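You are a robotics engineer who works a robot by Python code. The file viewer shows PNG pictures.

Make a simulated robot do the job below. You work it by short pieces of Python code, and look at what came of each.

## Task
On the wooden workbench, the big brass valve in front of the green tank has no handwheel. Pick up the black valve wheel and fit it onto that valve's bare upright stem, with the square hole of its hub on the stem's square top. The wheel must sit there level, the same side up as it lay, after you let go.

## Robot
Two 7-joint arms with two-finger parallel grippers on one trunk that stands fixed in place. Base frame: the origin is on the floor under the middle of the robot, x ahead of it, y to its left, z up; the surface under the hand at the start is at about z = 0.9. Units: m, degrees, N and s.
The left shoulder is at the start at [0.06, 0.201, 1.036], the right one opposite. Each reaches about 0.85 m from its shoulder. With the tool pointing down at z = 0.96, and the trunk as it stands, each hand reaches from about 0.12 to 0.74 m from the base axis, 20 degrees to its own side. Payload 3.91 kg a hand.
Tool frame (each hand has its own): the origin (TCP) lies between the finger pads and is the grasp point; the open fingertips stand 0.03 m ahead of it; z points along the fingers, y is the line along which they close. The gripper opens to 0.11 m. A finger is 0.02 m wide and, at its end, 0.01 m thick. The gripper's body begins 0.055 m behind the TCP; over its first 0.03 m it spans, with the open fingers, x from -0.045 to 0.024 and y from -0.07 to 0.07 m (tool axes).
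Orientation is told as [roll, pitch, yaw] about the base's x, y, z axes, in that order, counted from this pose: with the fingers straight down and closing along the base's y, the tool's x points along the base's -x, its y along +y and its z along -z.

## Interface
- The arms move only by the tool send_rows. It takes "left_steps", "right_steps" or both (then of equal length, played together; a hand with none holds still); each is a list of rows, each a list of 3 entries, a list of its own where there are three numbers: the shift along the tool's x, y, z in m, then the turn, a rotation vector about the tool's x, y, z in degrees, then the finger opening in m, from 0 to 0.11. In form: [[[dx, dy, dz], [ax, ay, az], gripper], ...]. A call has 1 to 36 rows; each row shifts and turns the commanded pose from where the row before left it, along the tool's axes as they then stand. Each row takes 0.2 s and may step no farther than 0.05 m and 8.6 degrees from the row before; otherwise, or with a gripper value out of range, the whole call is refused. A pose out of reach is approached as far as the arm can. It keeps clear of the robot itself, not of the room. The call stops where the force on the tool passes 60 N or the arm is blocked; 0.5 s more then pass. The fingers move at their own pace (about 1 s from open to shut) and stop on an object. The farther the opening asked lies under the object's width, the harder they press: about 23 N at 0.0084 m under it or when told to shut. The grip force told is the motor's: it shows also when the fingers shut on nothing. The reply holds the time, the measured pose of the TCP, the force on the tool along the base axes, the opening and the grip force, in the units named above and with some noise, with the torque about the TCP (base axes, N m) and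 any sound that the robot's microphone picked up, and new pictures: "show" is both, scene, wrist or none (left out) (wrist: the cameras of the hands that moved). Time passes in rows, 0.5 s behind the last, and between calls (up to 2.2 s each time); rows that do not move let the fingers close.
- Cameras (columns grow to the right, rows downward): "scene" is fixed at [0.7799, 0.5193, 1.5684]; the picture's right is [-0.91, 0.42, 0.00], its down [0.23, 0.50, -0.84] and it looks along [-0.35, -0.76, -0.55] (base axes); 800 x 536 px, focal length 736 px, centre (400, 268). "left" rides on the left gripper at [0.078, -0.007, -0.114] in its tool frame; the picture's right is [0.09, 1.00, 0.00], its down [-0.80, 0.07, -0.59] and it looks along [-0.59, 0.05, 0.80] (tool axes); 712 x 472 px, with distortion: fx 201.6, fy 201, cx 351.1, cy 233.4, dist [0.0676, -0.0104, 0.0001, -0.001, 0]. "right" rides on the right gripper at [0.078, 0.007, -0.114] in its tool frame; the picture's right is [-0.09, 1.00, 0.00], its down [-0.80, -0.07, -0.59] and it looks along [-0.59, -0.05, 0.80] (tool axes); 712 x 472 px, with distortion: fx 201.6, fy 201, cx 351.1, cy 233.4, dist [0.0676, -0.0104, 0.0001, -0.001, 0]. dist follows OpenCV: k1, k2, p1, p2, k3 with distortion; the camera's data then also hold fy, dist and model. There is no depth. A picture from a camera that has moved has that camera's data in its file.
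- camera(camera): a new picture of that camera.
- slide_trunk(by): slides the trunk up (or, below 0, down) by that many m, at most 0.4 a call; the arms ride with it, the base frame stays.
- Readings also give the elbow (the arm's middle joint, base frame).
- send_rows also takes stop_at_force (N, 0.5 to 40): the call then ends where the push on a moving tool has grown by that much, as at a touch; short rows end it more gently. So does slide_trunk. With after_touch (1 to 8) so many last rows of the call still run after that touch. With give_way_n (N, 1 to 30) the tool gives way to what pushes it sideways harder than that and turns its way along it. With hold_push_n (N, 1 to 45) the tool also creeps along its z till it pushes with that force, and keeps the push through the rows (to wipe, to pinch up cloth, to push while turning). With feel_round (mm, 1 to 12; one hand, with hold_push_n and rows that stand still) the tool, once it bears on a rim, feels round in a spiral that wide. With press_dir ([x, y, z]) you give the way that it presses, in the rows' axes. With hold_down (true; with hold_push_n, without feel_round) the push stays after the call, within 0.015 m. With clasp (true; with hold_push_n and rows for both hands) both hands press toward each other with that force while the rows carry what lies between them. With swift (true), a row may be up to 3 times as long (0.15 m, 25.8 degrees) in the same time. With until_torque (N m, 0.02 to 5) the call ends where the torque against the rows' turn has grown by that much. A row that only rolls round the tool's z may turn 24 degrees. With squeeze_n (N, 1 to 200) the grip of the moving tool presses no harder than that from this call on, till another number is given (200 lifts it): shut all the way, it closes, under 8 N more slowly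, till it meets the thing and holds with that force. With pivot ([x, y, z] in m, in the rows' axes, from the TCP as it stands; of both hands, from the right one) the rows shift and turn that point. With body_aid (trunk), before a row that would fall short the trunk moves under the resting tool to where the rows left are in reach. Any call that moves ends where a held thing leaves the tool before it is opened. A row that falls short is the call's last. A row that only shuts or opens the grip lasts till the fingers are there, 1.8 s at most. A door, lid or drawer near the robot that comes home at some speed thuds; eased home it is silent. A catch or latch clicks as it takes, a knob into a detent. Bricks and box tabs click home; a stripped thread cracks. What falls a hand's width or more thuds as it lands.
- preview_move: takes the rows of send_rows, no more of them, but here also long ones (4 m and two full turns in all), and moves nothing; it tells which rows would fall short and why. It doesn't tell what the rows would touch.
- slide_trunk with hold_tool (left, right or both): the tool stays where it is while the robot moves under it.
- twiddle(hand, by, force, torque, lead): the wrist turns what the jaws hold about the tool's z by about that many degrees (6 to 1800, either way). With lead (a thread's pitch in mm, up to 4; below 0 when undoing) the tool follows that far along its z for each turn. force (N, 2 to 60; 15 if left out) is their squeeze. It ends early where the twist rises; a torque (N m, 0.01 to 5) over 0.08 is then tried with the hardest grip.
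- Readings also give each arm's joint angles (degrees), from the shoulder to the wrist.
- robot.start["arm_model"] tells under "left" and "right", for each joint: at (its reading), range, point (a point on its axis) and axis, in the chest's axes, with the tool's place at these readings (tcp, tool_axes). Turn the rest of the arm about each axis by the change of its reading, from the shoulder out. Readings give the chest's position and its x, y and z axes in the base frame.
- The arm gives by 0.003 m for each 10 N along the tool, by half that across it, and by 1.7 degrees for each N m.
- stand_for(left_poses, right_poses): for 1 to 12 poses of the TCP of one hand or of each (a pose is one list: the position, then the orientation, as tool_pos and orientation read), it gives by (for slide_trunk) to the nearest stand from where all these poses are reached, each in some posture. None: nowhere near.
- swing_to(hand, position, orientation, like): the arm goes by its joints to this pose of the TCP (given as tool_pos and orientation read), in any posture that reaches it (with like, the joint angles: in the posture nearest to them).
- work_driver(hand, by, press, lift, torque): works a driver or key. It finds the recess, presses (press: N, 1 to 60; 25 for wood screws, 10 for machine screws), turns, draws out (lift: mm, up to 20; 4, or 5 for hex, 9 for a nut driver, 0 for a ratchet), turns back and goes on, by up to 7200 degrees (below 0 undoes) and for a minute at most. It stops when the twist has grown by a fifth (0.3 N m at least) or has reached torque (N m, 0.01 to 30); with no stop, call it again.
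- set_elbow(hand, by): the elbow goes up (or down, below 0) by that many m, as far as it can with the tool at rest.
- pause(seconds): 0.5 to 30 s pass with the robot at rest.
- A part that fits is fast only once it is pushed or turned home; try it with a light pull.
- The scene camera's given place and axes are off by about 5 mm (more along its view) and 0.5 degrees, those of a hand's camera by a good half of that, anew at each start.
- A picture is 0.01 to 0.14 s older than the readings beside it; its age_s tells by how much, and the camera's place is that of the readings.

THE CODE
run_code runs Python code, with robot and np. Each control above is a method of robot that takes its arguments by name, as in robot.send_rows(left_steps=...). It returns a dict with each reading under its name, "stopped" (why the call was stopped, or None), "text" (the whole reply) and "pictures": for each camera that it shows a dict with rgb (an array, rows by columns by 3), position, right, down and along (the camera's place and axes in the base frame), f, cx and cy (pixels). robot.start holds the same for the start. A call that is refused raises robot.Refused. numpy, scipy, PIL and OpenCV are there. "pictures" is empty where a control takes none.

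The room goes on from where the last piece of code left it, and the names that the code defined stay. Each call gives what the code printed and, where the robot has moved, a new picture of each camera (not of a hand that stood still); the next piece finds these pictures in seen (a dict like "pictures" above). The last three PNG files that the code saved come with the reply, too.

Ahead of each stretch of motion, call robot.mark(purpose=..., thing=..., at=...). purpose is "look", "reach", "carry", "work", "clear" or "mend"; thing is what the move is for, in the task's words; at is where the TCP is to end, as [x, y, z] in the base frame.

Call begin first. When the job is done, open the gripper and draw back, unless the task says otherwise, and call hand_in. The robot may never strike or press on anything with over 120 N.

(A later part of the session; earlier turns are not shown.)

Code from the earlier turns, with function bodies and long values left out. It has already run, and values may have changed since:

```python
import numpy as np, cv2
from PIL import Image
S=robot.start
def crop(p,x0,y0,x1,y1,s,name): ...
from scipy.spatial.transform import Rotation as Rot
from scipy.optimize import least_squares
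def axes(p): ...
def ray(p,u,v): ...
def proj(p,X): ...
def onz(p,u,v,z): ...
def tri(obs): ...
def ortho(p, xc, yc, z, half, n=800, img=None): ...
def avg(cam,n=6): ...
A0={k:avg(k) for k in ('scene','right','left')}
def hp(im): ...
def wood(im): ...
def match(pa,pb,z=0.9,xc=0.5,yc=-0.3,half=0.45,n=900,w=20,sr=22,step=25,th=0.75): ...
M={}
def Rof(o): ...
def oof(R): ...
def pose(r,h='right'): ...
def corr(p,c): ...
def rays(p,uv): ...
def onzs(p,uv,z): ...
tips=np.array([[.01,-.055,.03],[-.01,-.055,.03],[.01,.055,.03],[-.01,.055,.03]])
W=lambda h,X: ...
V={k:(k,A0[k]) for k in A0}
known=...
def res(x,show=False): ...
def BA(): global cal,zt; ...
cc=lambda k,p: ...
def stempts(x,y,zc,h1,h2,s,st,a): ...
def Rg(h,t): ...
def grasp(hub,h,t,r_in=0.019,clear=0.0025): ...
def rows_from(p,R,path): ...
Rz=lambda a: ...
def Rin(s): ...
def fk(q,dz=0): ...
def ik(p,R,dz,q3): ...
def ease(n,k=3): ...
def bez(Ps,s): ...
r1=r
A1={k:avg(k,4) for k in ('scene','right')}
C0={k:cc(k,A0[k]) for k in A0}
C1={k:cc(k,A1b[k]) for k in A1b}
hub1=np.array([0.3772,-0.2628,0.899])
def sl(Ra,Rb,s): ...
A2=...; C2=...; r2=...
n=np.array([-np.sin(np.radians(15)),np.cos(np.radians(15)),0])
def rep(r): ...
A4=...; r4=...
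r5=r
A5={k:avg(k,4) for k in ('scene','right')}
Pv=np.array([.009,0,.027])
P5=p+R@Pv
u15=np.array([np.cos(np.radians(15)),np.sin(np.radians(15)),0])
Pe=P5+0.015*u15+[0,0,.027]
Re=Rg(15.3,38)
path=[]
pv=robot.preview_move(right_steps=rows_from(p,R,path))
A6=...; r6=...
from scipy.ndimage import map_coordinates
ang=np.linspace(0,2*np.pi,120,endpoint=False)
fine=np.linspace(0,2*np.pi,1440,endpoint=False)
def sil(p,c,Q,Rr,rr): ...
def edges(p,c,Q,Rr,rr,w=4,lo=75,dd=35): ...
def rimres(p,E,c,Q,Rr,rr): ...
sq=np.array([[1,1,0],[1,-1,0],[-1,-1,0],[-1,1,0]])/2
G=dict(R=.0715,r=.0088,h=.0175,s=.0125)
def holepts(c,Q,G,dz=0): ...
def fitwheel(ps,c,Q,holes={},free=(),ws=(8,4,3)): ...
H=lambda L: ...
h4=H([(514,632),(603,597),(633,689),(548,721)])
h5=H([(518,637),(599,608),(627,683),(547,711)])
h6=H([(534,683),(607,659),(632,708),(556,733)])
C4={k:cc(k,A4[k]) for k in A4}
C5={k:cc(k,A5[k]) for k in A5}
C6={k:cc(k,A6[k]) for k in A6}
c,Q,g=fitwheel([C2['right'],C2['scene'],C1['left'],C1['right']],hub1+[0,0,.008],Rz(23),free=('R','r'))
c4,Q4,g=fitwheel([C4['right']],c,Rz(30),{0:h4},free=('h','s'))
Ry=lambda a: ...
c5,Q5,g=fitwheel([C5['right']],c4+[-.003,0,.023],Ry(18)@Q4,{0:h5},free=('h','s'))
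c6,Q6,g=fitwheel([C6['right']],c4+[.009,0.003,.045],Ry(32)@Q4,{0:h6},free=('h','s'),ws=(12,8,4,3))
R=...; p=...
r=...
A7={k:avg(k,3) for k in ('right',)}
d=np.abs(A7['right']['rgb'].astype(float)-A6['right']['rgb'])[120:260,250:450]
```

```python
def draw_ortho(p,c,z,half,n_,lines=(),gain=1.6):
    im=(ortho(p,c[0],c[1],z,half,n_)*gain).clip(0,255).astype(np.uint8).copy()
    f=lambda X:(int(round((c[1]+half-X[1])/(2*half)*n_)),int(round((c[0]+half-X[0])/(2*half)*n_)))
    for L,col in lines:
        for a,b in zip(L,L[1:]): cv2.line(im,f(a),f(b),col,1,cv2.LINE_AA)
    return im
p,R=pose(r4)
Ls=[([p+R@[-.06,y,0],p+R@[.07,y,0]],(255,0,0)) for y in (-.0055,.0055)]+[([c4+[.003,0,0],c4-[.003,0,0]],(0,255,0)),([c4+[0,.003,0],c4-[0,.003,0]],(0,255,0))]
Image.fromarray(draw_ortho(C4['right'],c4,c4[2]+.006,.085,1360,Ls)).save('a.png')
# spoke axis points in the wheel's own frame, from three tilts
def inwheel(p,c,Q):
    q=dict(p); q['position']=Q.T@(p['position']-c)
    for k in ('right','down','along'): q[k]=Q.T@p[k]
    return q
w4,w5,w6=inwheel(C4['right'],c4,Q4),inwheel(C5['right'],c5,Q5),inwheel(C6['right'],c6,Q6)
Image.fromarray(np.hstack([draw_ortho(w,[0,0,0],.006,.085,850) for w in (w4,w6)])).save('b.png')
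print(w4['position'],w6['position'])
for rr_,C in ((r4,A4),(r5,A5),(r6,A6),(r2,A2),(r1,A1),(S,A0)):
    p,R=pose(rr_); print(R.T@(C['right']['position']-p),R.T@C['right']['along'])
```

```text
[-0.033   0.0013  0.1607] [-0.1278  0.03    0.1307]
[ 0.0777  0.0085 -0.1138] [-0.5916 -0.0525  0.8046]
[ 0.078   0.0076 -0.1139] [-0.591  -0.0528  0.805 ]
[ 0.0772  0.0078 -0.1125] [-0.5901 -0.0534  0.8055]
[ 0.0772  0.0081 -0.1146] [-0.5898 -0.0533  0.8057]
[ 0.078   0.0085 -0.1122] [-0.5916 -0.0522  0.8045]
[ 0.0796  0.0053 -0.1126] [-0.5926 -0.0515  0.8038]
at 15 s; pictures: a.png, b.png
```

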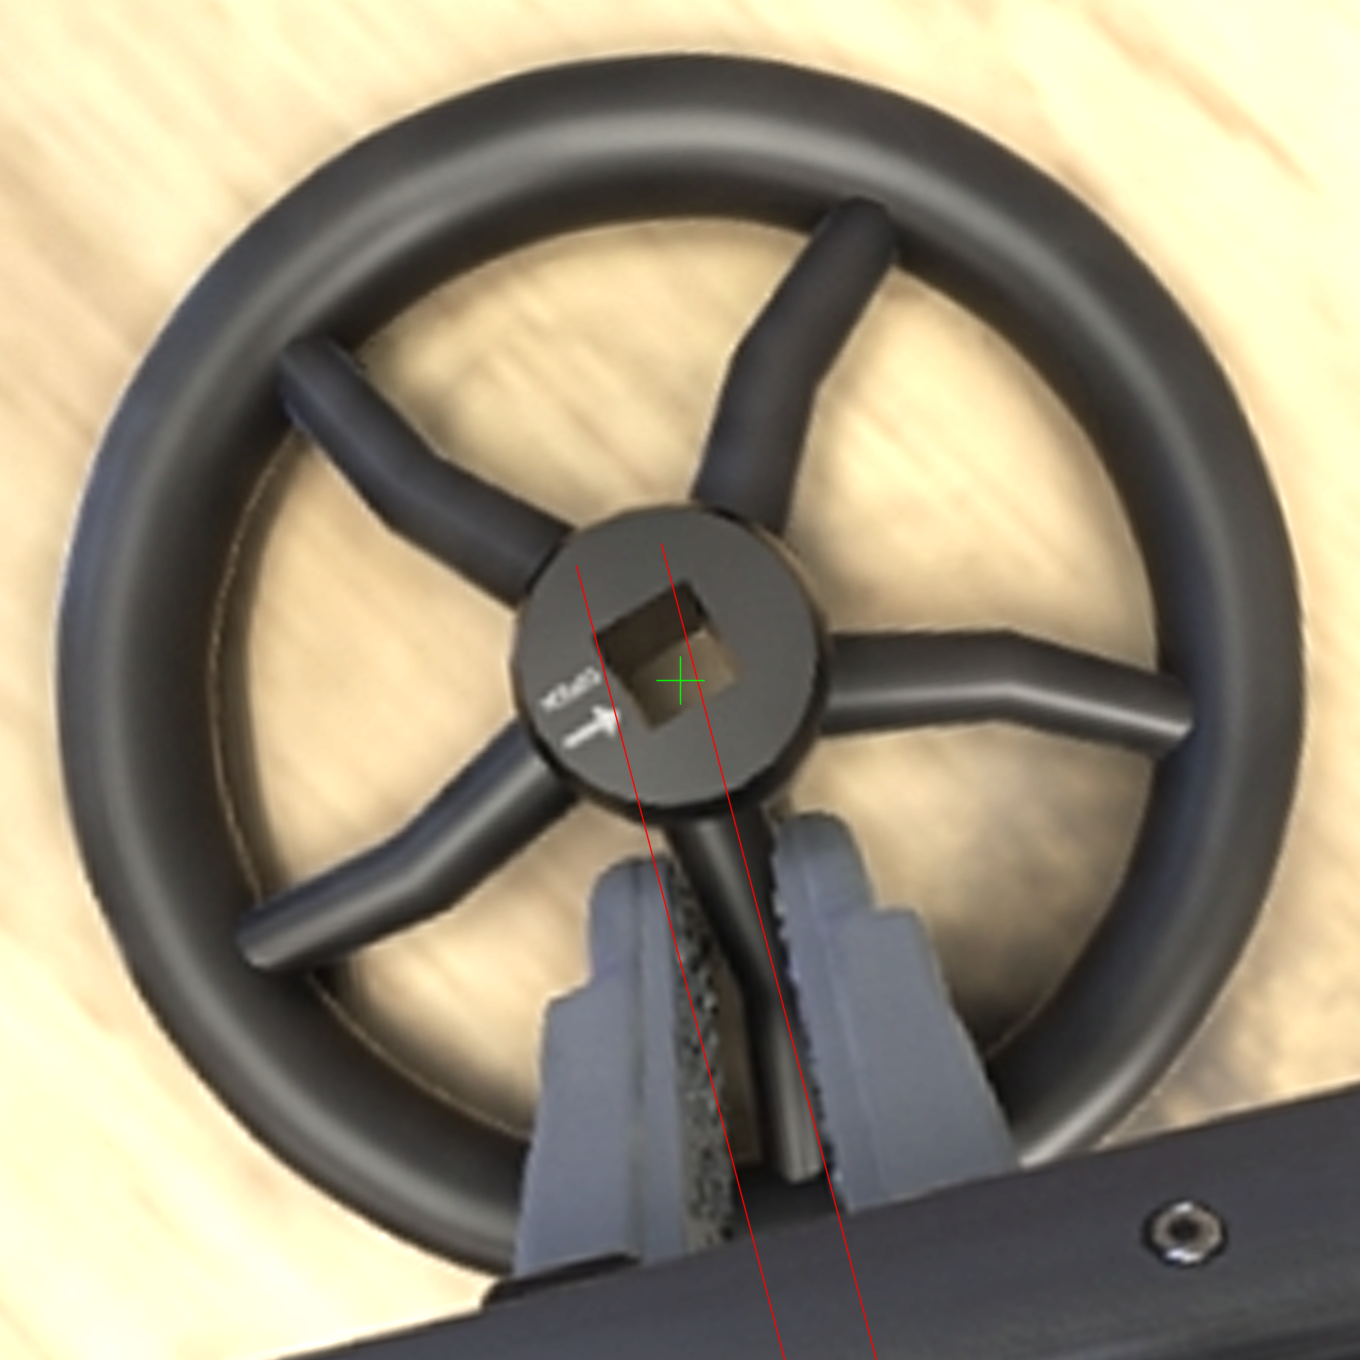

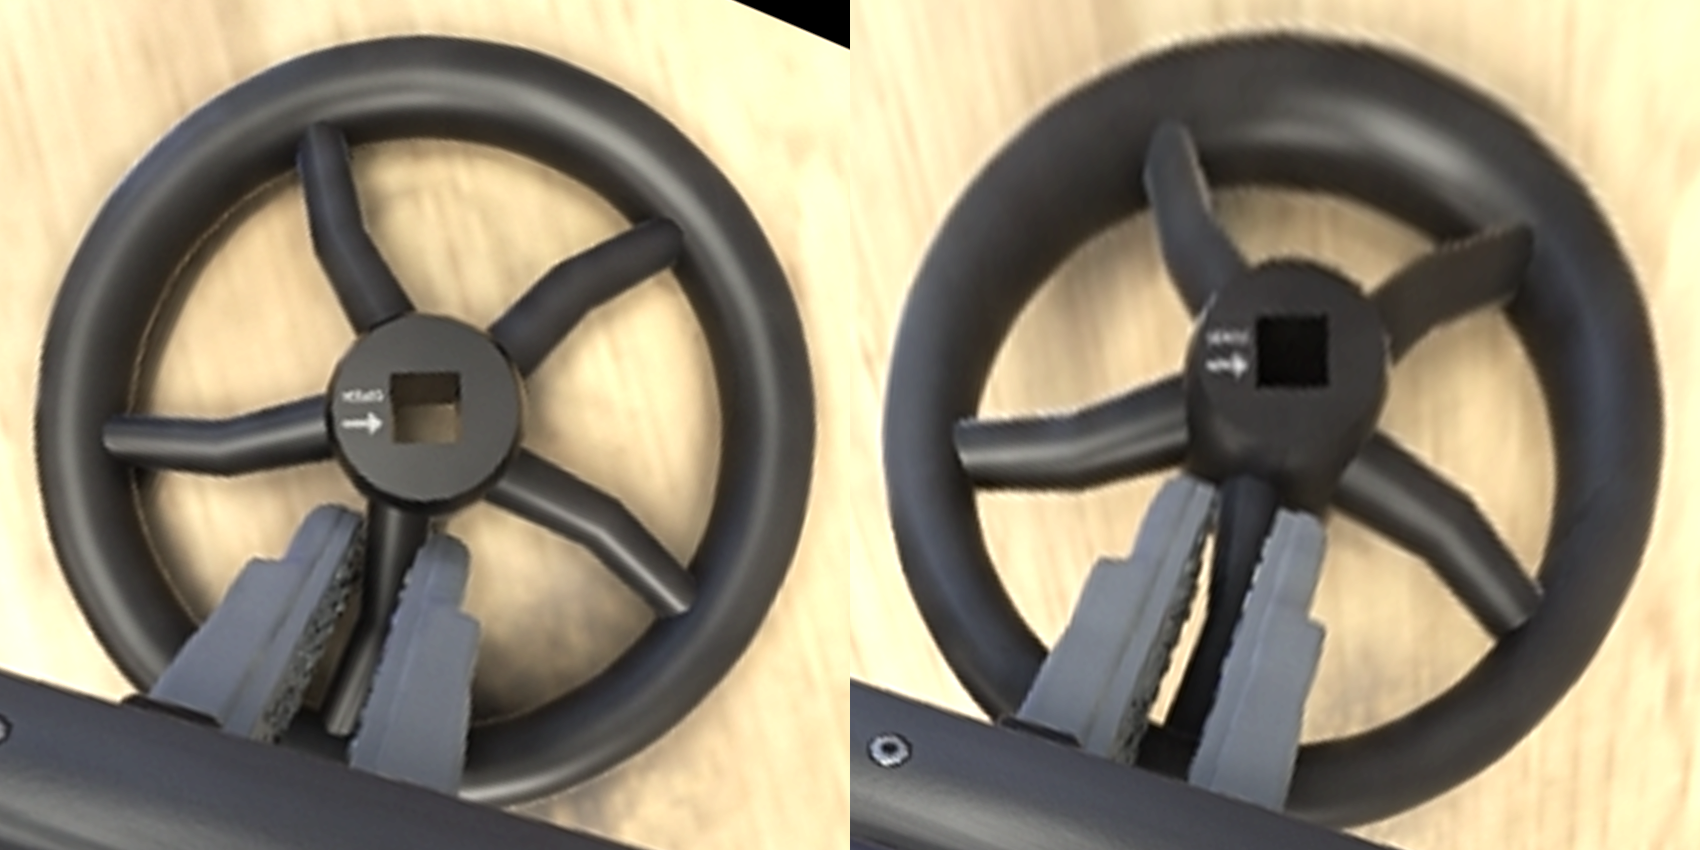

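```python
p,R=pose(r)
nz=Q6[:,2]; ax=np.cross(nz,[0,0,1]); al=np.arcsin(np.linalg.norm(ax)); ax/=np.linalg.norm(ax)
dn=np.array([0,0,-1.])+nz*nz[2]; dn/=np.linalg.norm(dn); F=c6+G['R']*dn
path=[]
for s in ease(10,3):
    T=Rot.from_rotvec(ax*al*s).as_matrix(); path.append((F+T@(p-F)-u15*G['r']*al*s,T@R,0.0))
print(path[-1][0],oof(path[-1][1]),(path[-1][0]+path[-1][1]@[-.01,0,.03]))
yy=Q6.T@R[:,1]; print('spoke angle in wheel frame',np.degrees(np.arctan2(yy[1],yy[0]))-90+360)
pv=robot.preview_move(right_steps=rows_from(p,R,path)); print(pv['text'])
if pv['text']=='every row is in reach':
    robot.mark(purpose='mend',thing='black valve wheel',at=path[-1][0].tolist())
    r=robot.send_rows(right_steps=rows_from(p,R,path),stop_at_force=13); rep(r); r8=r
    A8={k:avg(k,4) for k in ('scene','right')}; C8={k:cc(k,A8[k]) for k in A8}
    crop(A8['right'],230,30,460,270,5,'a.png')
    c8,Q8,_=fitwheel([C8['right']],F-u15*(G['R']+.0046),Rz(32)); _=fitwheel([C8['scene']],c8,Rz(32))
```

```text
[ 0.3173 -0.2772  0.9248] [   0.494    67.8635 -164.1089] [ 0.3405 -0.2708  0.9043]
spoke angle in wheel frame 162.718358383543
right hand would fall short: row 7, 8, 10 (row 7: joint 4 at its end (1 is at the shoulder); short by 0.009 m and 4.0 degrees; the last pose is in reach with the trunk moved by 0.05 m; with body_aid the robot looks for a place from which the rows are in reach)
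at 15 s; pictures: scene
```

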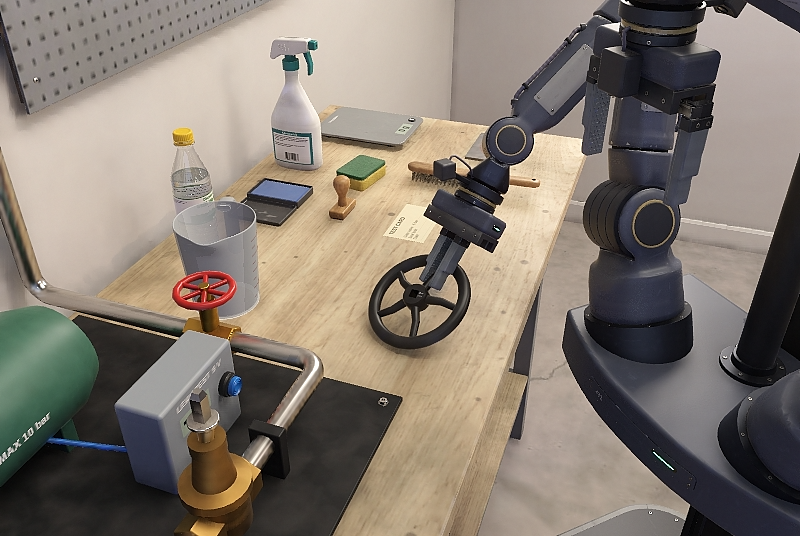

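```python
Pv2=np.array([-.002,0,.027]); P6=p+R@Pv2
path=[]
for s in ease(10,3):
    T=Rot.from_rotvec(ax*al*s).as_matrix(); path.append((F+T@(P6-F)-u15*G['r']*al*s-R@Pv2-[0,0,.0005*s],R,0.0))
print(path[-1][0],(path[-1][0]+path[-1][1]@[-.01,0,.03]))
pv=robot.preview_move(right_steps=rows_from(p,R,path)); print(pv['text'])
if pv['text']=='every row is in reach':
    robot.mark(purpose='mend',thing='black valve wheel',at=path[-1][0].tolist())
    r=robot.send_rows(right_steps=rows_from(p,R,path),stop_at_force=13); rep(r); r8=r
    A8={k:avg(k,4) for k in ('scene','right')}; C8={k:cc(k,A8[k]) for k in A8}
    crop(A8['right'],230,30,460,270,5,'a.png')
    c8,Q8,_=fitwheel([C8['right']],F-u15*(G['R']+.0046),Rz(32)); _=fitwheel([C8['scene']],c8,Rz(32))
```

```text
[ 0.3261 -0.2748  0.9347] [ 0.3364 -0.2719  0.905 ]
every row is in reach
time_s: 18.3
right_tool_pos: [0.3262, -0.276, 0.9349]
right_orientation: [-0.1, 38.5, -164.6]
right_contact_force: [0.1, 1.3, -5.4]
right_torque: [-0.03, -0.01, 0.15]
right_grip_width: 0.0109
right_gripper_force: 23.4
right_joint angles: [-30.3, -10.5, -55.2, 146.5, 27.2, 3.6, 103.8]
right_elbow: [0.0057, -0.3464, 1.3345]
right joints allow a turn about the tool's z of: [110.0, -360.0]
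trunk travel left (down, up): [-0.48, 0.11]
chest position: [0.0008, -0.0011, 1.0352]
n [137] med 0.087 c [ 0.3715 -0.2654  0.907 ] normal [0.0006 0.0044 1.    ] tilt 0.25 yaw 32.19 {}
n [129] med 0.164 c [ 0.3697 -0.2665  0.9052] normal [0.0069 0.0032 1.    ] tilt 0.44 yaw 30.71 {}
at 18 s; pictures: scene, right, a.png
```

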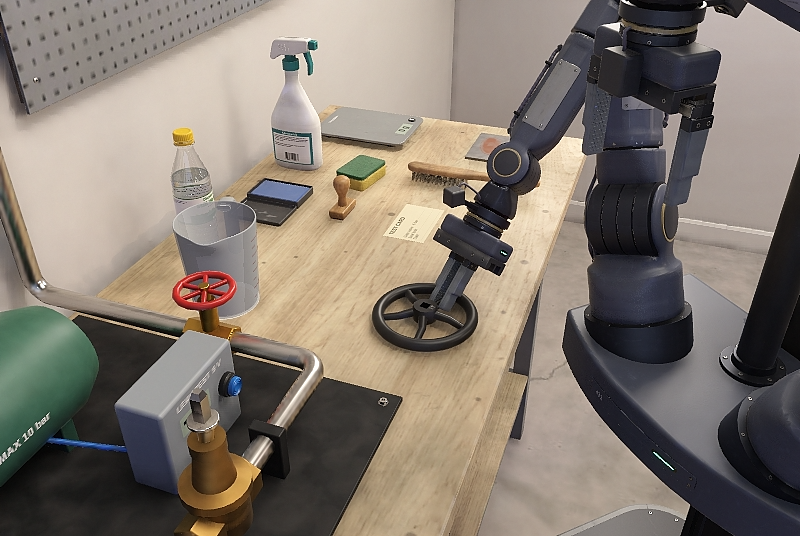

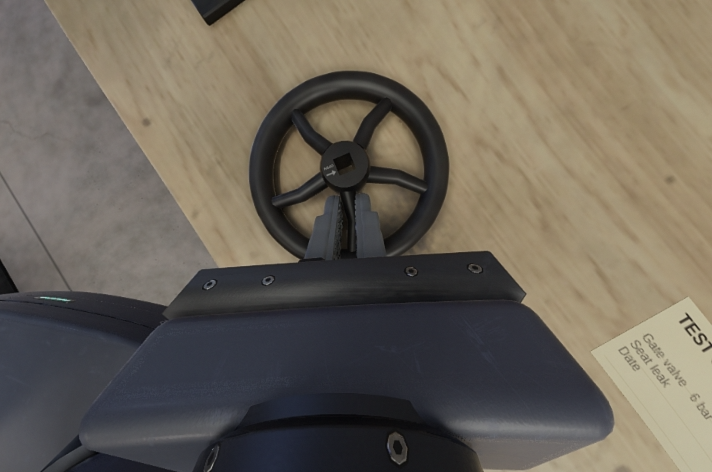

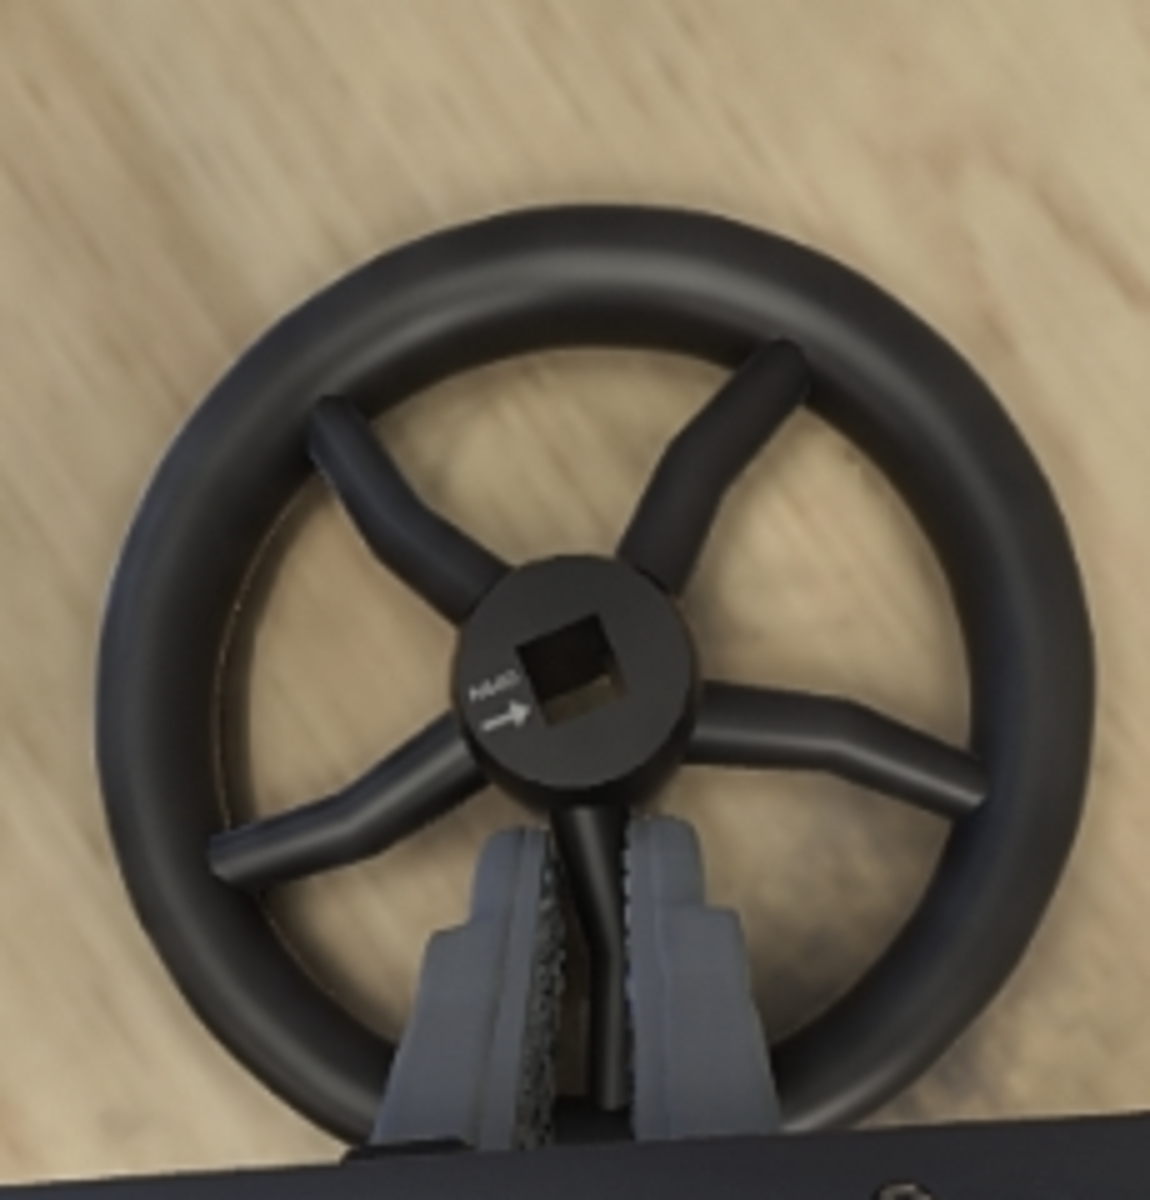

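```python
HV={'right':(S,A0['right']),'r1':(r1,A1['right']),'r2':(r2,A2['right']),'r4':(r4,A4['right']),'r5':(r5,A5['right']),'r6':(r6,A6['right']),'r8':(r8,A8['right'])}
for k in ('r2','r4','r5','r6','r8'):
    V[k]=('right',HV[k][1]); q=cc('right',HV[k][1])
    M[k,'scene']=match(q,C0['scene']); M[k,'r1']=match(q,C1['right'])
p_,R_=pose(S); HE0=(R_.T@(A0['right']['position']-p_),R_.T@axes(A0['right']))
def fromtool(r,pic):
    p,R=pose(r); q=dict(pic); q['position']=p+R@HE0[0]; q['right'],q['down'],q['along']=(R@HE0[1]).T; return q
print('given camera poses'); BA(); cal_g=cal.copy()
for k in HV: V[k]=('right',fromtool(*HV[k]))
print('from tool readings'); BA(); cal_t=cal.copy()
```

```text
given camera poses
right [[2.7, 1.0], [2.4, 2.5], [1.1, 2.3], [0.4, 2.0]]
left [[6.3, -0.0], [4.7, 1.3], [2.2, 0.6], [2.4, 2.0]]
scene [[0.7, -0.3], [0.2, 0.3]]
scene [[2.3, 1.8], [0.9, 2.0]]
scene right 115 [0.1655 0.1708]
scene left 99 [0.1505 0.155 ]
right left 82 [0.136  0.1225]
r1 s1 47 [0.1561 0.222 ]
r1 right 27 [0.1513 0.1374]
r2 scene 27 [0.2142 0.3478]
r2 r1 18 [0.105  0.4504]
r4 scene 14 [0.3416 1.3047]
r4 r1 3 [0.5902 0.2319]
r5 scene 29 [0.1833 0.5617]
r5 r1 20 [0.2454 0.6184]
r6 scene 42 [0.232  0.5743]
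r6 r1 45 [0.1057 0.4089]
r8 scene 15 [0.4277 0.5033]
r8 r1 9 [0.6555 0.587 ]
[[ 6.8738 -3.2702 -1.4398 -3.1268  1.7159 -0.8746]
 [ 2.4687  0.0432  1.557   3.006  -1.0333 -2.9049]
 [-2.3929 -4.1694 -5.4929  6.0457  0.7194 -3.4496]] 0.9001200259163915
[1.0495 0.5259 0.8351 0.3636 0.9726 0.5822 0.1724 0.2446 0.4422 0.4328
 0.4766 1.0304 0.4261 0.4814 0.7363 0.6309 0.932  0.8778 0.3744]
from tool readings
right [[1.9, -1.0], [1.7, 0.4], [-1.9, -0.3], [-2.1, -0.7]]
left [[4.0, -1.5], [2.7, -0.1], [-0.0, -1.2], [0.4, 0.3]]
scene [[-0.6, 1.2], [-1.1, 1.7]]
scene [[0.8, 3.0], [-0.6, 3.3]]
scene right 115 [0.1816 0.1641]
scene left 99 [0.1537 0.1246]
right left 82 [0.0929 0.1308]
r1 s1 47 [0.4142 0.1561]
r1 right 27 [0.4867 0.1115]
r2 scene 27 [0.2726 0.3622]
r2 r1 18 [0.6045 0.5136]
r4 scene 14 [0.1727 0.3048]
r4 r1 3 [0.5237 1.0147]
r5 scene 29 [0.3457 1.0262]
r5 r1 20 [0.8131 1.0888]
r6 scene 42 [0.4273 0.5099]
r6 r1 45 [0.5443 0.4817]
r8 scene 15 [1.3616 0.381 ]
r8 r1 9 [1.2132 1.3643]
[[ 6.5097 -4.7753 -2.8035 -2.9795  3.2342  2.2889]
 [ 4.1757  2.6369 -0.5487  5.8197 -3.576   1.8488]
 [ 0.1063 -3.0719 -5.5936  4.808  -3.5848 -1.4065]] 0.9030540718340225
[1.0714 0.597  0.822  0.3633 1.0066 0.6021 0.1797 0.2556 0.4887 0.4467
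 0.469  1.0916 0.3933 0.4575 0.7424 0.6319 0.9351 0.8903 0.4682]
at 18 s; pictures: none, as the robot has not moved
```

```python
cal=cal_g.copy(); zt=cal[18]
base=dict(A0['right']); base['position']=HE0[0]; base['right'],base['down'],base['along']=HE0[1].T
X=np.vstack([tips,[[.01,-.0135,.03],[.01,.0135,.03]]]); uv=np.vstack([known[0][2],np.array([(393,373),(692,347)])/8+[280,150]])
s=least_squares(lambda x:np.r_[(proj(corr(base,x),X)-uv).ravel()/.5,(x[3:]-[.004,-.003,-.001])/.002],np.zeros(6),x_scale=.001)
hq=corr(base,s.x); HE=(hq['position'],axes(hq)); print(HE[0],s.x*1000,s.fun.round(1))
def hcam(r,pic):
    p,R=pose(r); q=dict(pic); q['position']=p+R@HE[0]; q['right'],q['down'],q['along']=(R@HE[1]).T; return q
G.update(h=.0195,s=.0125)
h8=H([(516,645),(597,613),(626,694),(548,724)])
c8,Q8,_=fitwheel([hcam(r8,A8['right'])],c8,Q8,{0:h8},free=('h','s'))
psi=np.degrees(np.arctan2(Q8[1,0],Q8[0,0]))
uu=lambda a:np.array([np.cos(np.radians(a)),np.sin(np.radians(a)),0])
def graspC(c,psi,t=27,clear=.001):
    h=psi+0.7; R=Rg(h,t); tb=c[2]-G['r']; th=np.radians(t)
    mid=np.array([c[0],c[1],tb+.015])+uu(h+90)*(0.080-0.0265)/2
    tipz=tb+clear+.01*np.sin(th)
    return mid+R[:,2]*((mid[2]-tipz)/np.cos(th)-.03),R
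pC,RC=graspC(c8,psi); ppC=pC+[0,0,.03]-0.006*RC[:,2]
p,R=pose(r8)
path=[(p,R,.026),(p,R,.026),(p,R,.026)]
es=ease(11,3)
for i,s in enumerate(es):
    path.append((bez([p,p+[-.005,0,.045],ppC+[-.006,-.005,.012],ppC],s),sl(R,RC,max(0,(s-.1)/.9)),.026 if i<3 else .11))
for q,Q,g in path: print(q,(q+Q@[-.01,0,.03])[2].round(4),g)
pv=robot.preview_move(right_steps=rows_from(p,R,path+[(pC,RC,.11)])); print(pv['text'],pC,oof(RC))
if pv['text']=='every row is in reach':
    robot.mark(purpose='mend',thing='black valve wheel',at=pC.tolist())
    r=robot.send_rows(right_steps=rows_from(p,R,path[1:])); rep(r); r9=r
    A9={k:avg(k,4) for k in ('scene','right')}
    crop(A9['right'],240,50,490,280,5,'a.png')
    c9,Q9,_=fitwheel([hcam(r9,A9['right'])],c8,Q8)
```

```text
[ 0.0761  0.009  -0.1103] [ 3.9615  1.2061  3.6773  3.7335 -2.9495 -0.906 ] [ 0.2 -1.4  0.3  2.4  0.8  0.2 -0.4  0.5  1.3 -1.3 -2.2 -0.3 -0.1  0.
  0. ]
n [138] med 0.088 c [ 0.3716 -0.263   0.9048] normal [0.0027 0.0063 1.    ] tilt 0.39 yaw 31.77 {'h': np.float64(0.01982), 's': np.float64(0.01241)}
[ 0.3262 -0.276   0.9349] 0.9052 0.026
[ 0.3262 -0.276   0.9349] 0.9052 0.026
[ 0.3262 -0.276   0.9349] 0.9052 0.026
[ 0.3257 -0.2759  0.9397] 0.91 0.026
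[ 0.3254 -0.2752  0.9481] 0.9184 0.026
[ 0.3262 -0.2729  0.958 ] 0.9281 0.026
[ 0.3282 -0.2695  0.965 ] 0.9348 0.11
[ 0.3311 -0.2654  0.9693] 0.9389 0.11
[ 0.3345 -0.2609  0.9714] 0.9407 0.11
[ 0.3382 -0.2565  0.9715] 0.9406 0.11
[ 0.3418 -0.2523  0.97  ] 0.939 0.11
[ 0.345  -0.2489  0.9672] 0.9361 0.11
[ 0.3468 -0.2472  0.9649] 0.9336 0.11
[ 0.3475 -0.2466  0.9636] 0.9323 0.11
every row is in reach [ 0.3498 -0.2451  0.9282] [   0.     27.   -147.53]
time_s: 22.4
right_tool_pos: [0.3472, -0.2468, 0.9633]
right_orientation: [0.1, 27.0, -147.4]
right_contact_force: [-0.7, 0.9, -0.3]
right_torque: [0.0, 0.01, 0.01]
right_grip_width: 0.1099
right_gripper_force: 0.0
right_joint angles: [7.7, -4.4, -5.5, 134.2, 0.5, 27.1, 129.9]
right_elbow: [0.0354, -0.3133, 1.3506]
right joints allow a turn about the tool's z of: [40.0, -310.0]
trunk travel left (down, up): [-0.48, 0.11]
chest position: [0.0008, -0.0009, 1.0353]
n [121] med 0.086 c [ 0.3702 -0.2639  0.9052] normal [-0.0206 -0.0176  0.9996] tilt 1.55 yaw 32.37 {}
at 22 s; pictures: scene, right, a.png
```

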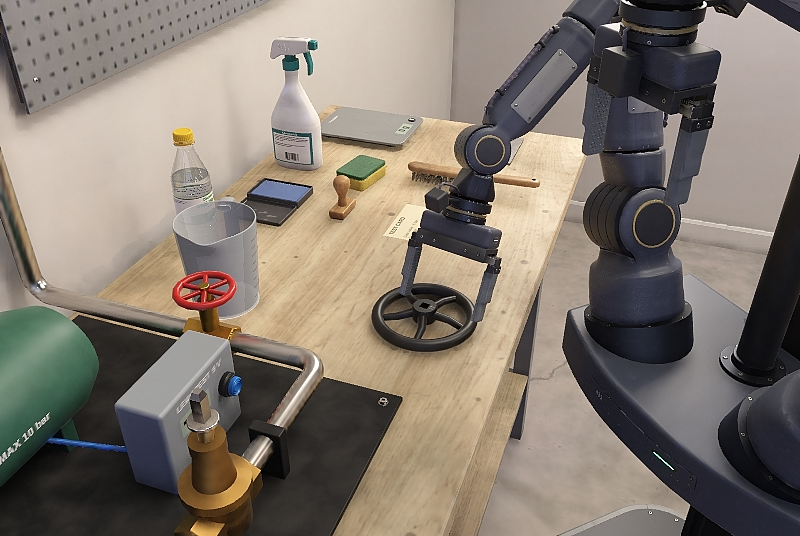

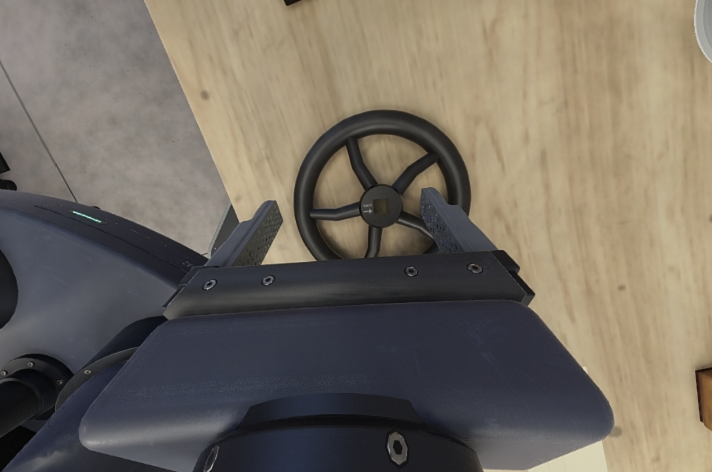

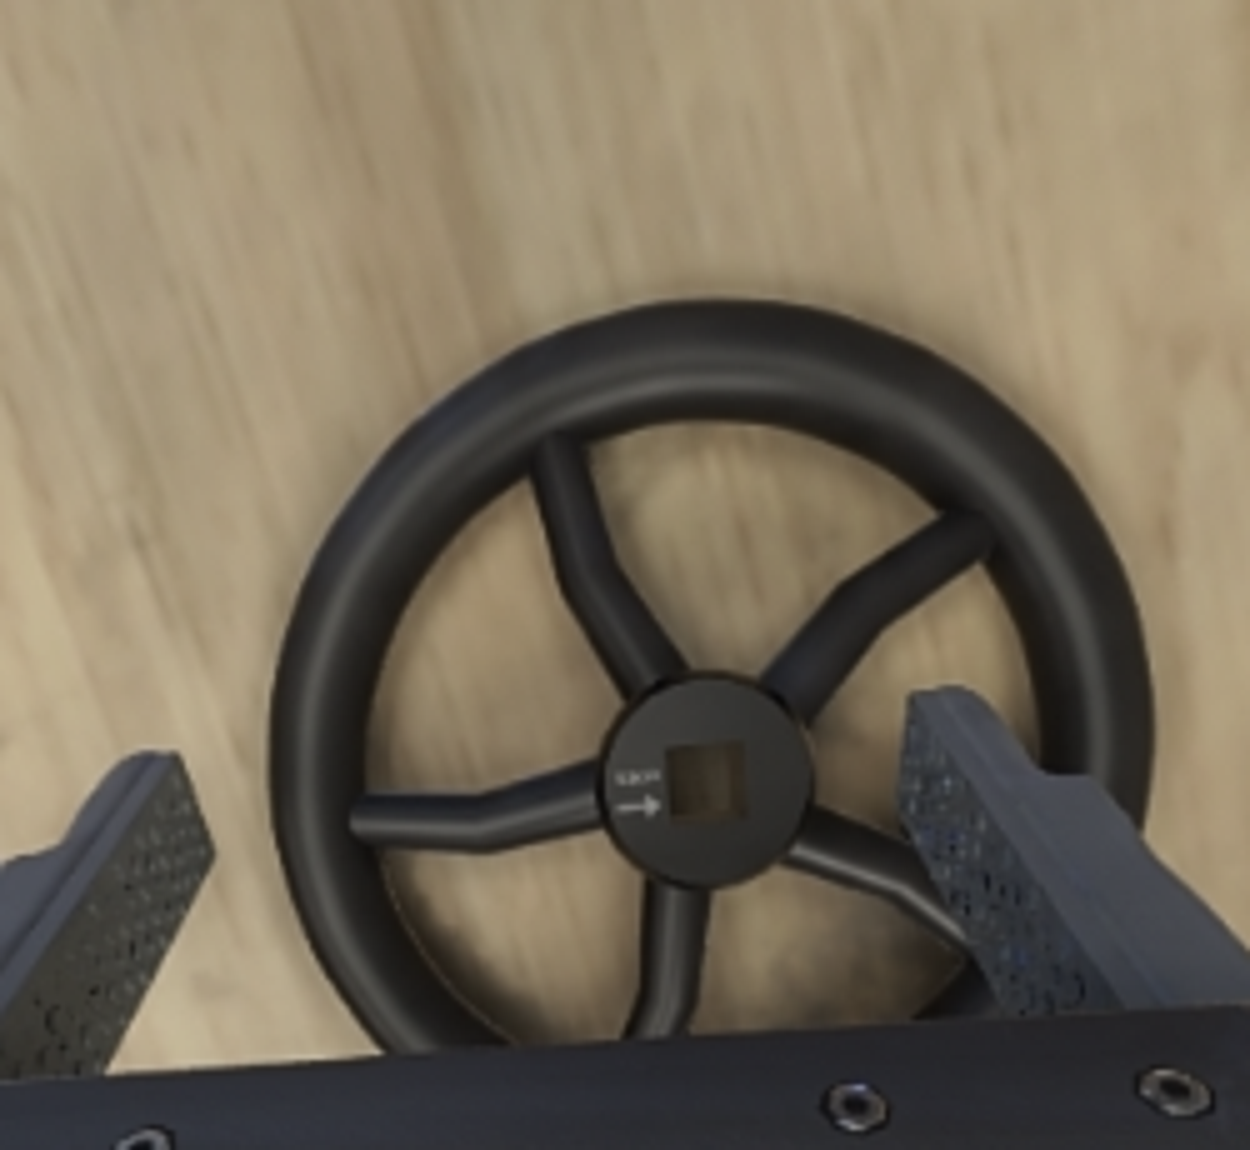

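```python
def fitflat(p,c,psi,hole):
    for w in (5,3):
        E=edges(p,c,Rz(psi),G['R'],G['r'],w)
        s=least_squares(lambda x:np.r_[rimres(p,E,c+x[:3],np.eye(3),G['R'],G['r'])/.0003,(proj(p,holepts(c+x[:3],Rz(psi+np.degrees(x[3])),G))-hole).ravel()/.3],np.zeros(4),loss='cauchy',x_scale=.001)
        c=c+s.x[:3]; psi+=np.degrees(s.x[3])
    print(c,psi,np.median(abs(s.fun))*.3,s.fun[-8:]*.3); return c,psi
h9=np.array([(666,747),(744,740),(747,817),(671,822)])/5+[240,50]
c9,psi9=fitflat(hcam(r9,A9['right']),c9,psi,h9)
pC,RC=graspC(c9,(psi9+psi)/2)
p,R=pose(r9); pm=pC-0.021*RC[:,2]
path=[(p+(pm-p)*s,sl(R,RC,s),.11) for s in (.25,.6,1)]+[(pm+(pC-pm)*s,RC,.11) for s in (.25,.5,.72,.88,1)]
print(p,pm,pC)
r=robot.send_rows(right_steps=rows_from(p,R,path),stop_at_force=4); rep(r); r10=r
A10={k:avg(k,4) for k in ('scene','right')}
crop(A10['right'],240,50,520,280,5,'a.png'); crop(A10['scene'],360,250,500,360,8,'b.png')
c10,Q10,_=fitwheel([hcam(r10,A10['right'])],c9,Rz(psi9))
```

```text
[ 0.3708 -0.2635  0.9052] 32.277978724182475 0.1261866925314787 [ 0.3974  0.3663 -0.0679  0.6398 -0.1011  0.2936  0.1564  0.3271]
[ 0.3472 -0.2468  0.9633] [ 0.3409 -0.2509  0.9474] [ 0.3489 -0.2457  0.9287]
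time_s: 24.1
right_tool_pos: [0.3418, -0.2493, 0.9454]
right_orientation: [0.2, 27.0, -147.3]
right_contact_force: [0.8, 0.6, 1.4]
right_torque: [-0.05, -0.08, 0.04]
right_grip_width: 0.1099
right_gripper_force: 0.0
right_joint angles: [8.3, -2.3, -7.8, 136.3, 3.8, 22.9, 124.0]
right_elbow: [0.0479, -0.3133, 1.3534]
right joints allow a turn about the tool's z of: [50.0, -300.0]
trunk travel left (down, up): [-0.48, 0.11]
chest position: [0.0009, -0.0008, 1.0353]
stopped in row 5 (right hand): the force on the tool changed by as much as was asked; the commanded pose now lies on the row's line, as far along as the tool got
n [119] med 0.057 c [ 0.3699 -0.263   0.9053] normal [-0.0303 -0.0049  0.9995] tilt 1.76 yaw 33.7 {}
at 24 s; pictures: scene, right, a.png, b.png
```

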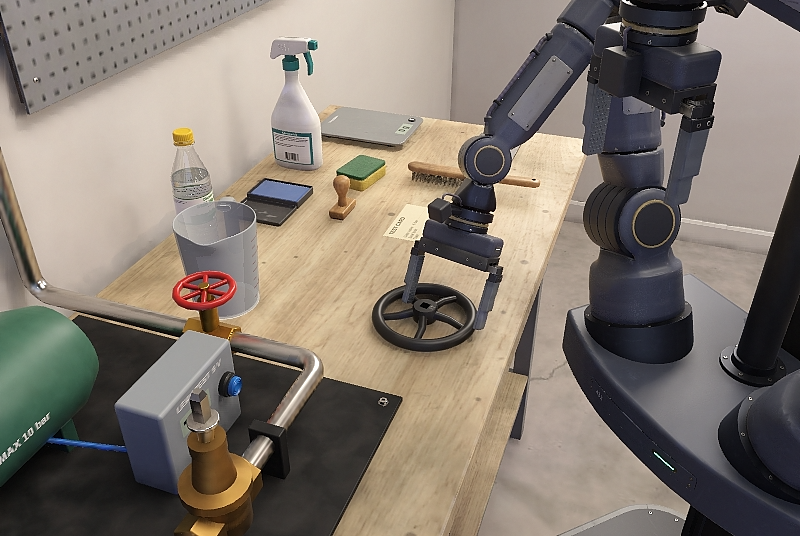

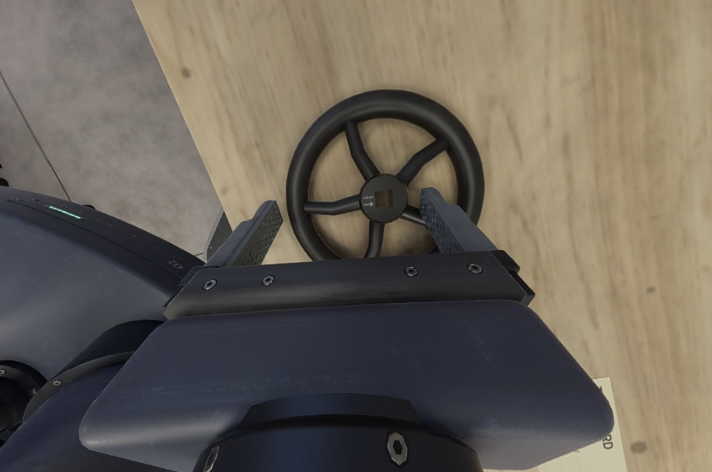

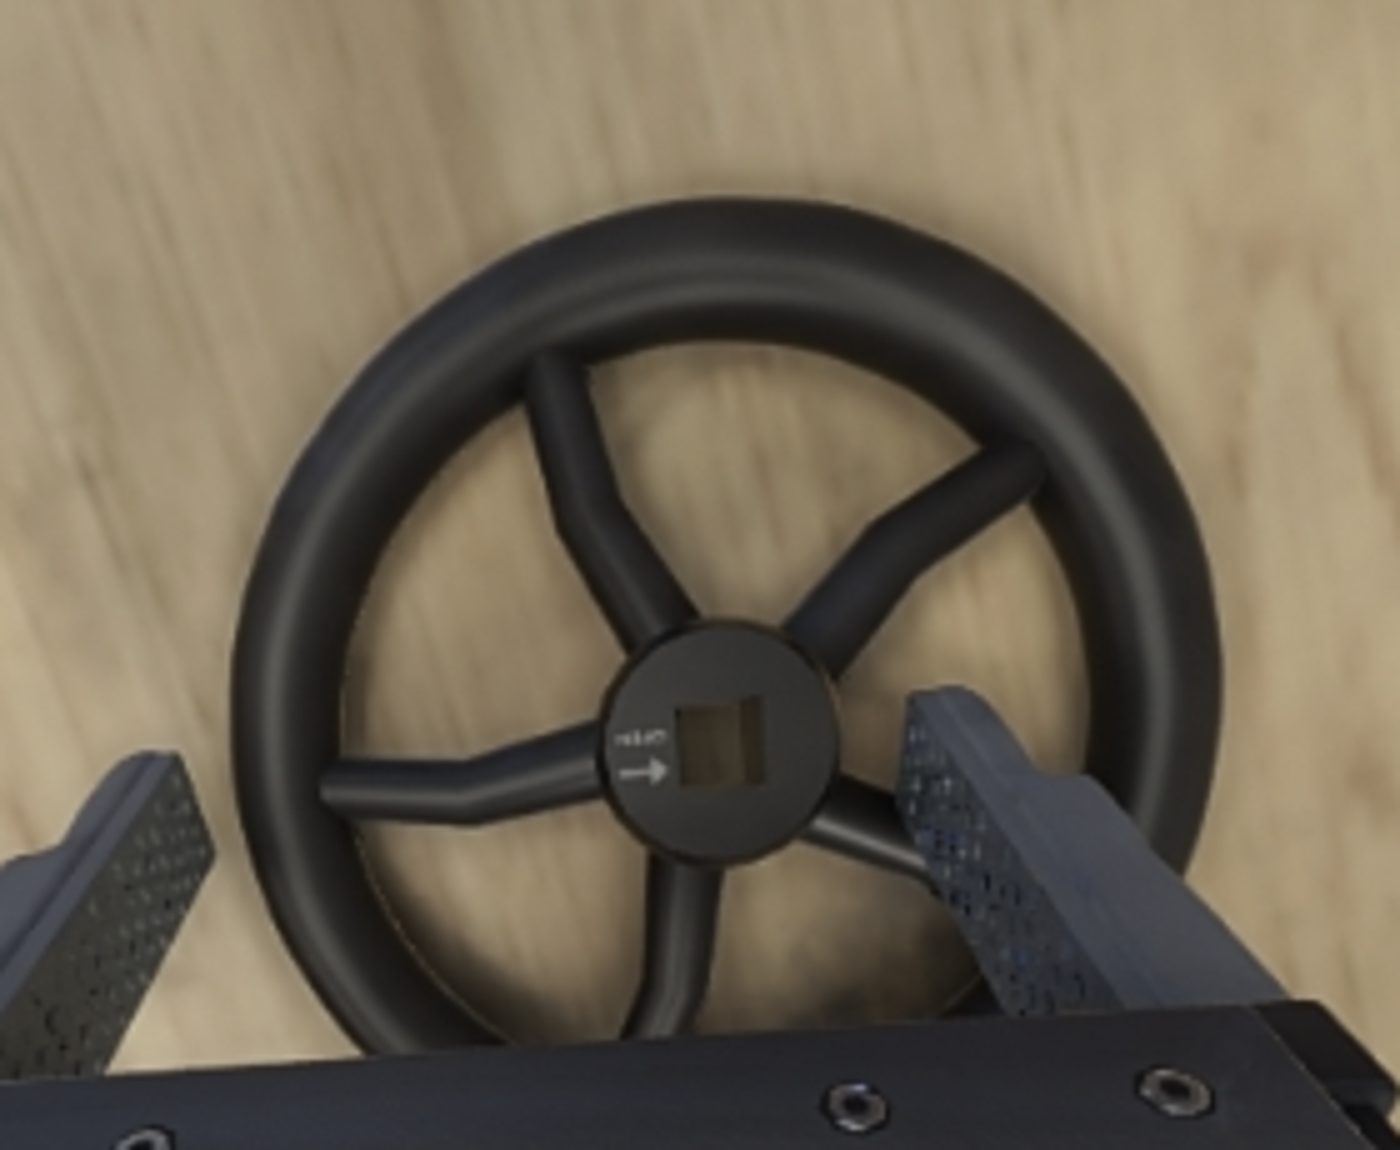

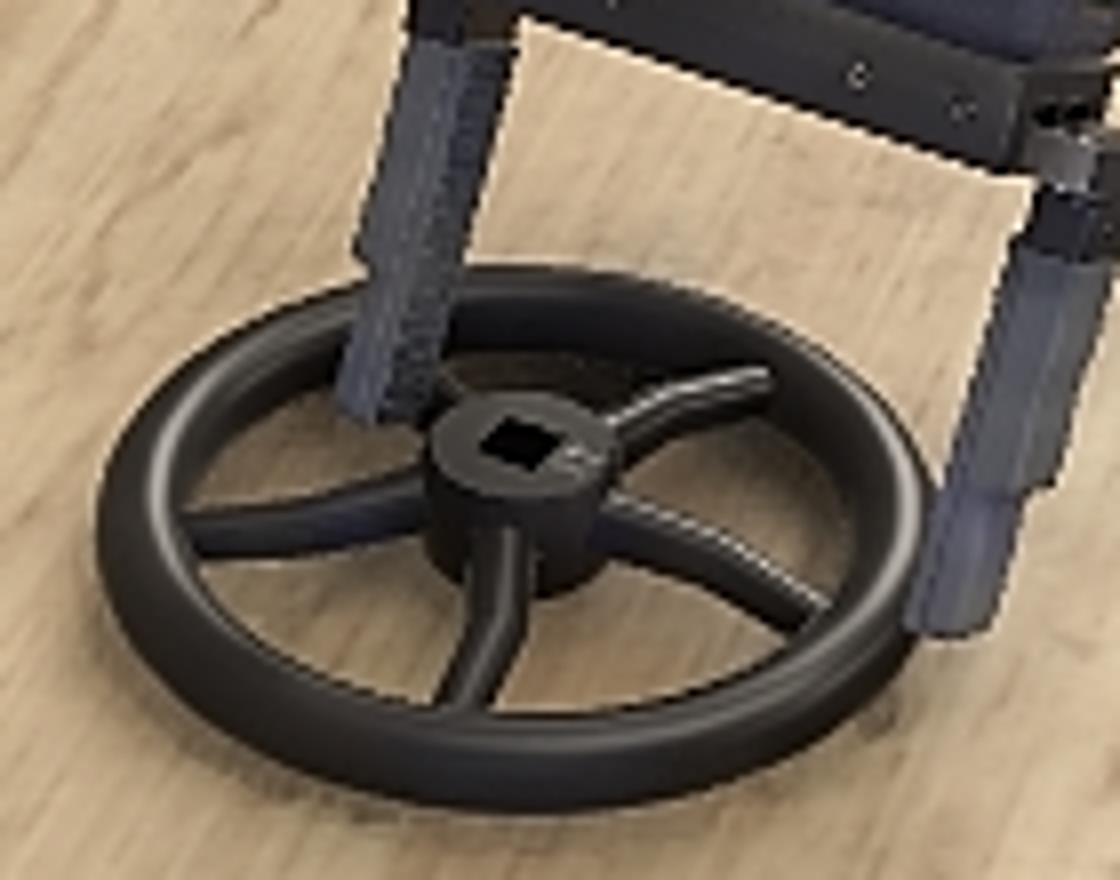

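```python
p,R=pose(r10); hh=32.7
side=0.0022*uu(hh)-0.0011*uu(hh+90)
# commanded pose lies on the old line
pc=pm+RC[:,2]*((p-pm)@RC[:,2]); print('cmd-meas',RC.T@(pc-p))
pe=p+side+RC[:,2]*0.0187
path=[(p+side,RC,.11)]+[(p+side+RC[:,2]*0.0187*s,RC,.11) for s in (.2,.45,.7,.88,1)]
r=robot.send_rows(right_steps=rows_from((p+pc)/2,RC,path),stop_at_force=5); rep(r); r11=r; print(pe)
A11={k:avg(k,4) for k in ('scene','right')}
crop(A11['right'],240,30,520,280,5,'a.png'); crop(A11['scene'],360,250,500,360,8,'b.png')
c11,Q11,_=fitwheel([hcam(r11,A11['right'])],c9,Rz(psi9))
```

```text
cmd-meas [-0.0006  0.0008  0.    ]
time_s: 26.2
right_tool_pos: [0.3498, -0.2447, 0.9299]
right_orientation: [0.0, 27.0, -147.5]
right_contact_force: [0.5, 0.1, 0.9]
right_torque: [0.07, 0.0, -0.04]
right_grip_width: 0.1098
right_gripper_force: 0.1
right_joint angles: [8.2, 1.9, -7.6, 136.2, 5.9, 19.1, 122.5]
right_elbow: [0.0721, -0.3202, 1.3529]
right joints allow a turn about the tool's z of: [50.0, -290.0]
trunk travel left (down, up): [-0.48, 0.11]
chest position: [0.0008, -0.0008, 1.0353]
stopped in row 6 (right hand): the force on the tool changed by as much as was asked; the commanded pose now lies on the row's line, as far along as the tool got
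[ 0.3514 -0.2444  0.9287]
n [107] med 0.084 c [ 0.3692 -0.2636  0.9043] normal [-0.0252 -0.0106  0.9996] tilt 1.57 yaw 32.57 {}
at 26 s; pictures: scene, right, a.png, b.png
```

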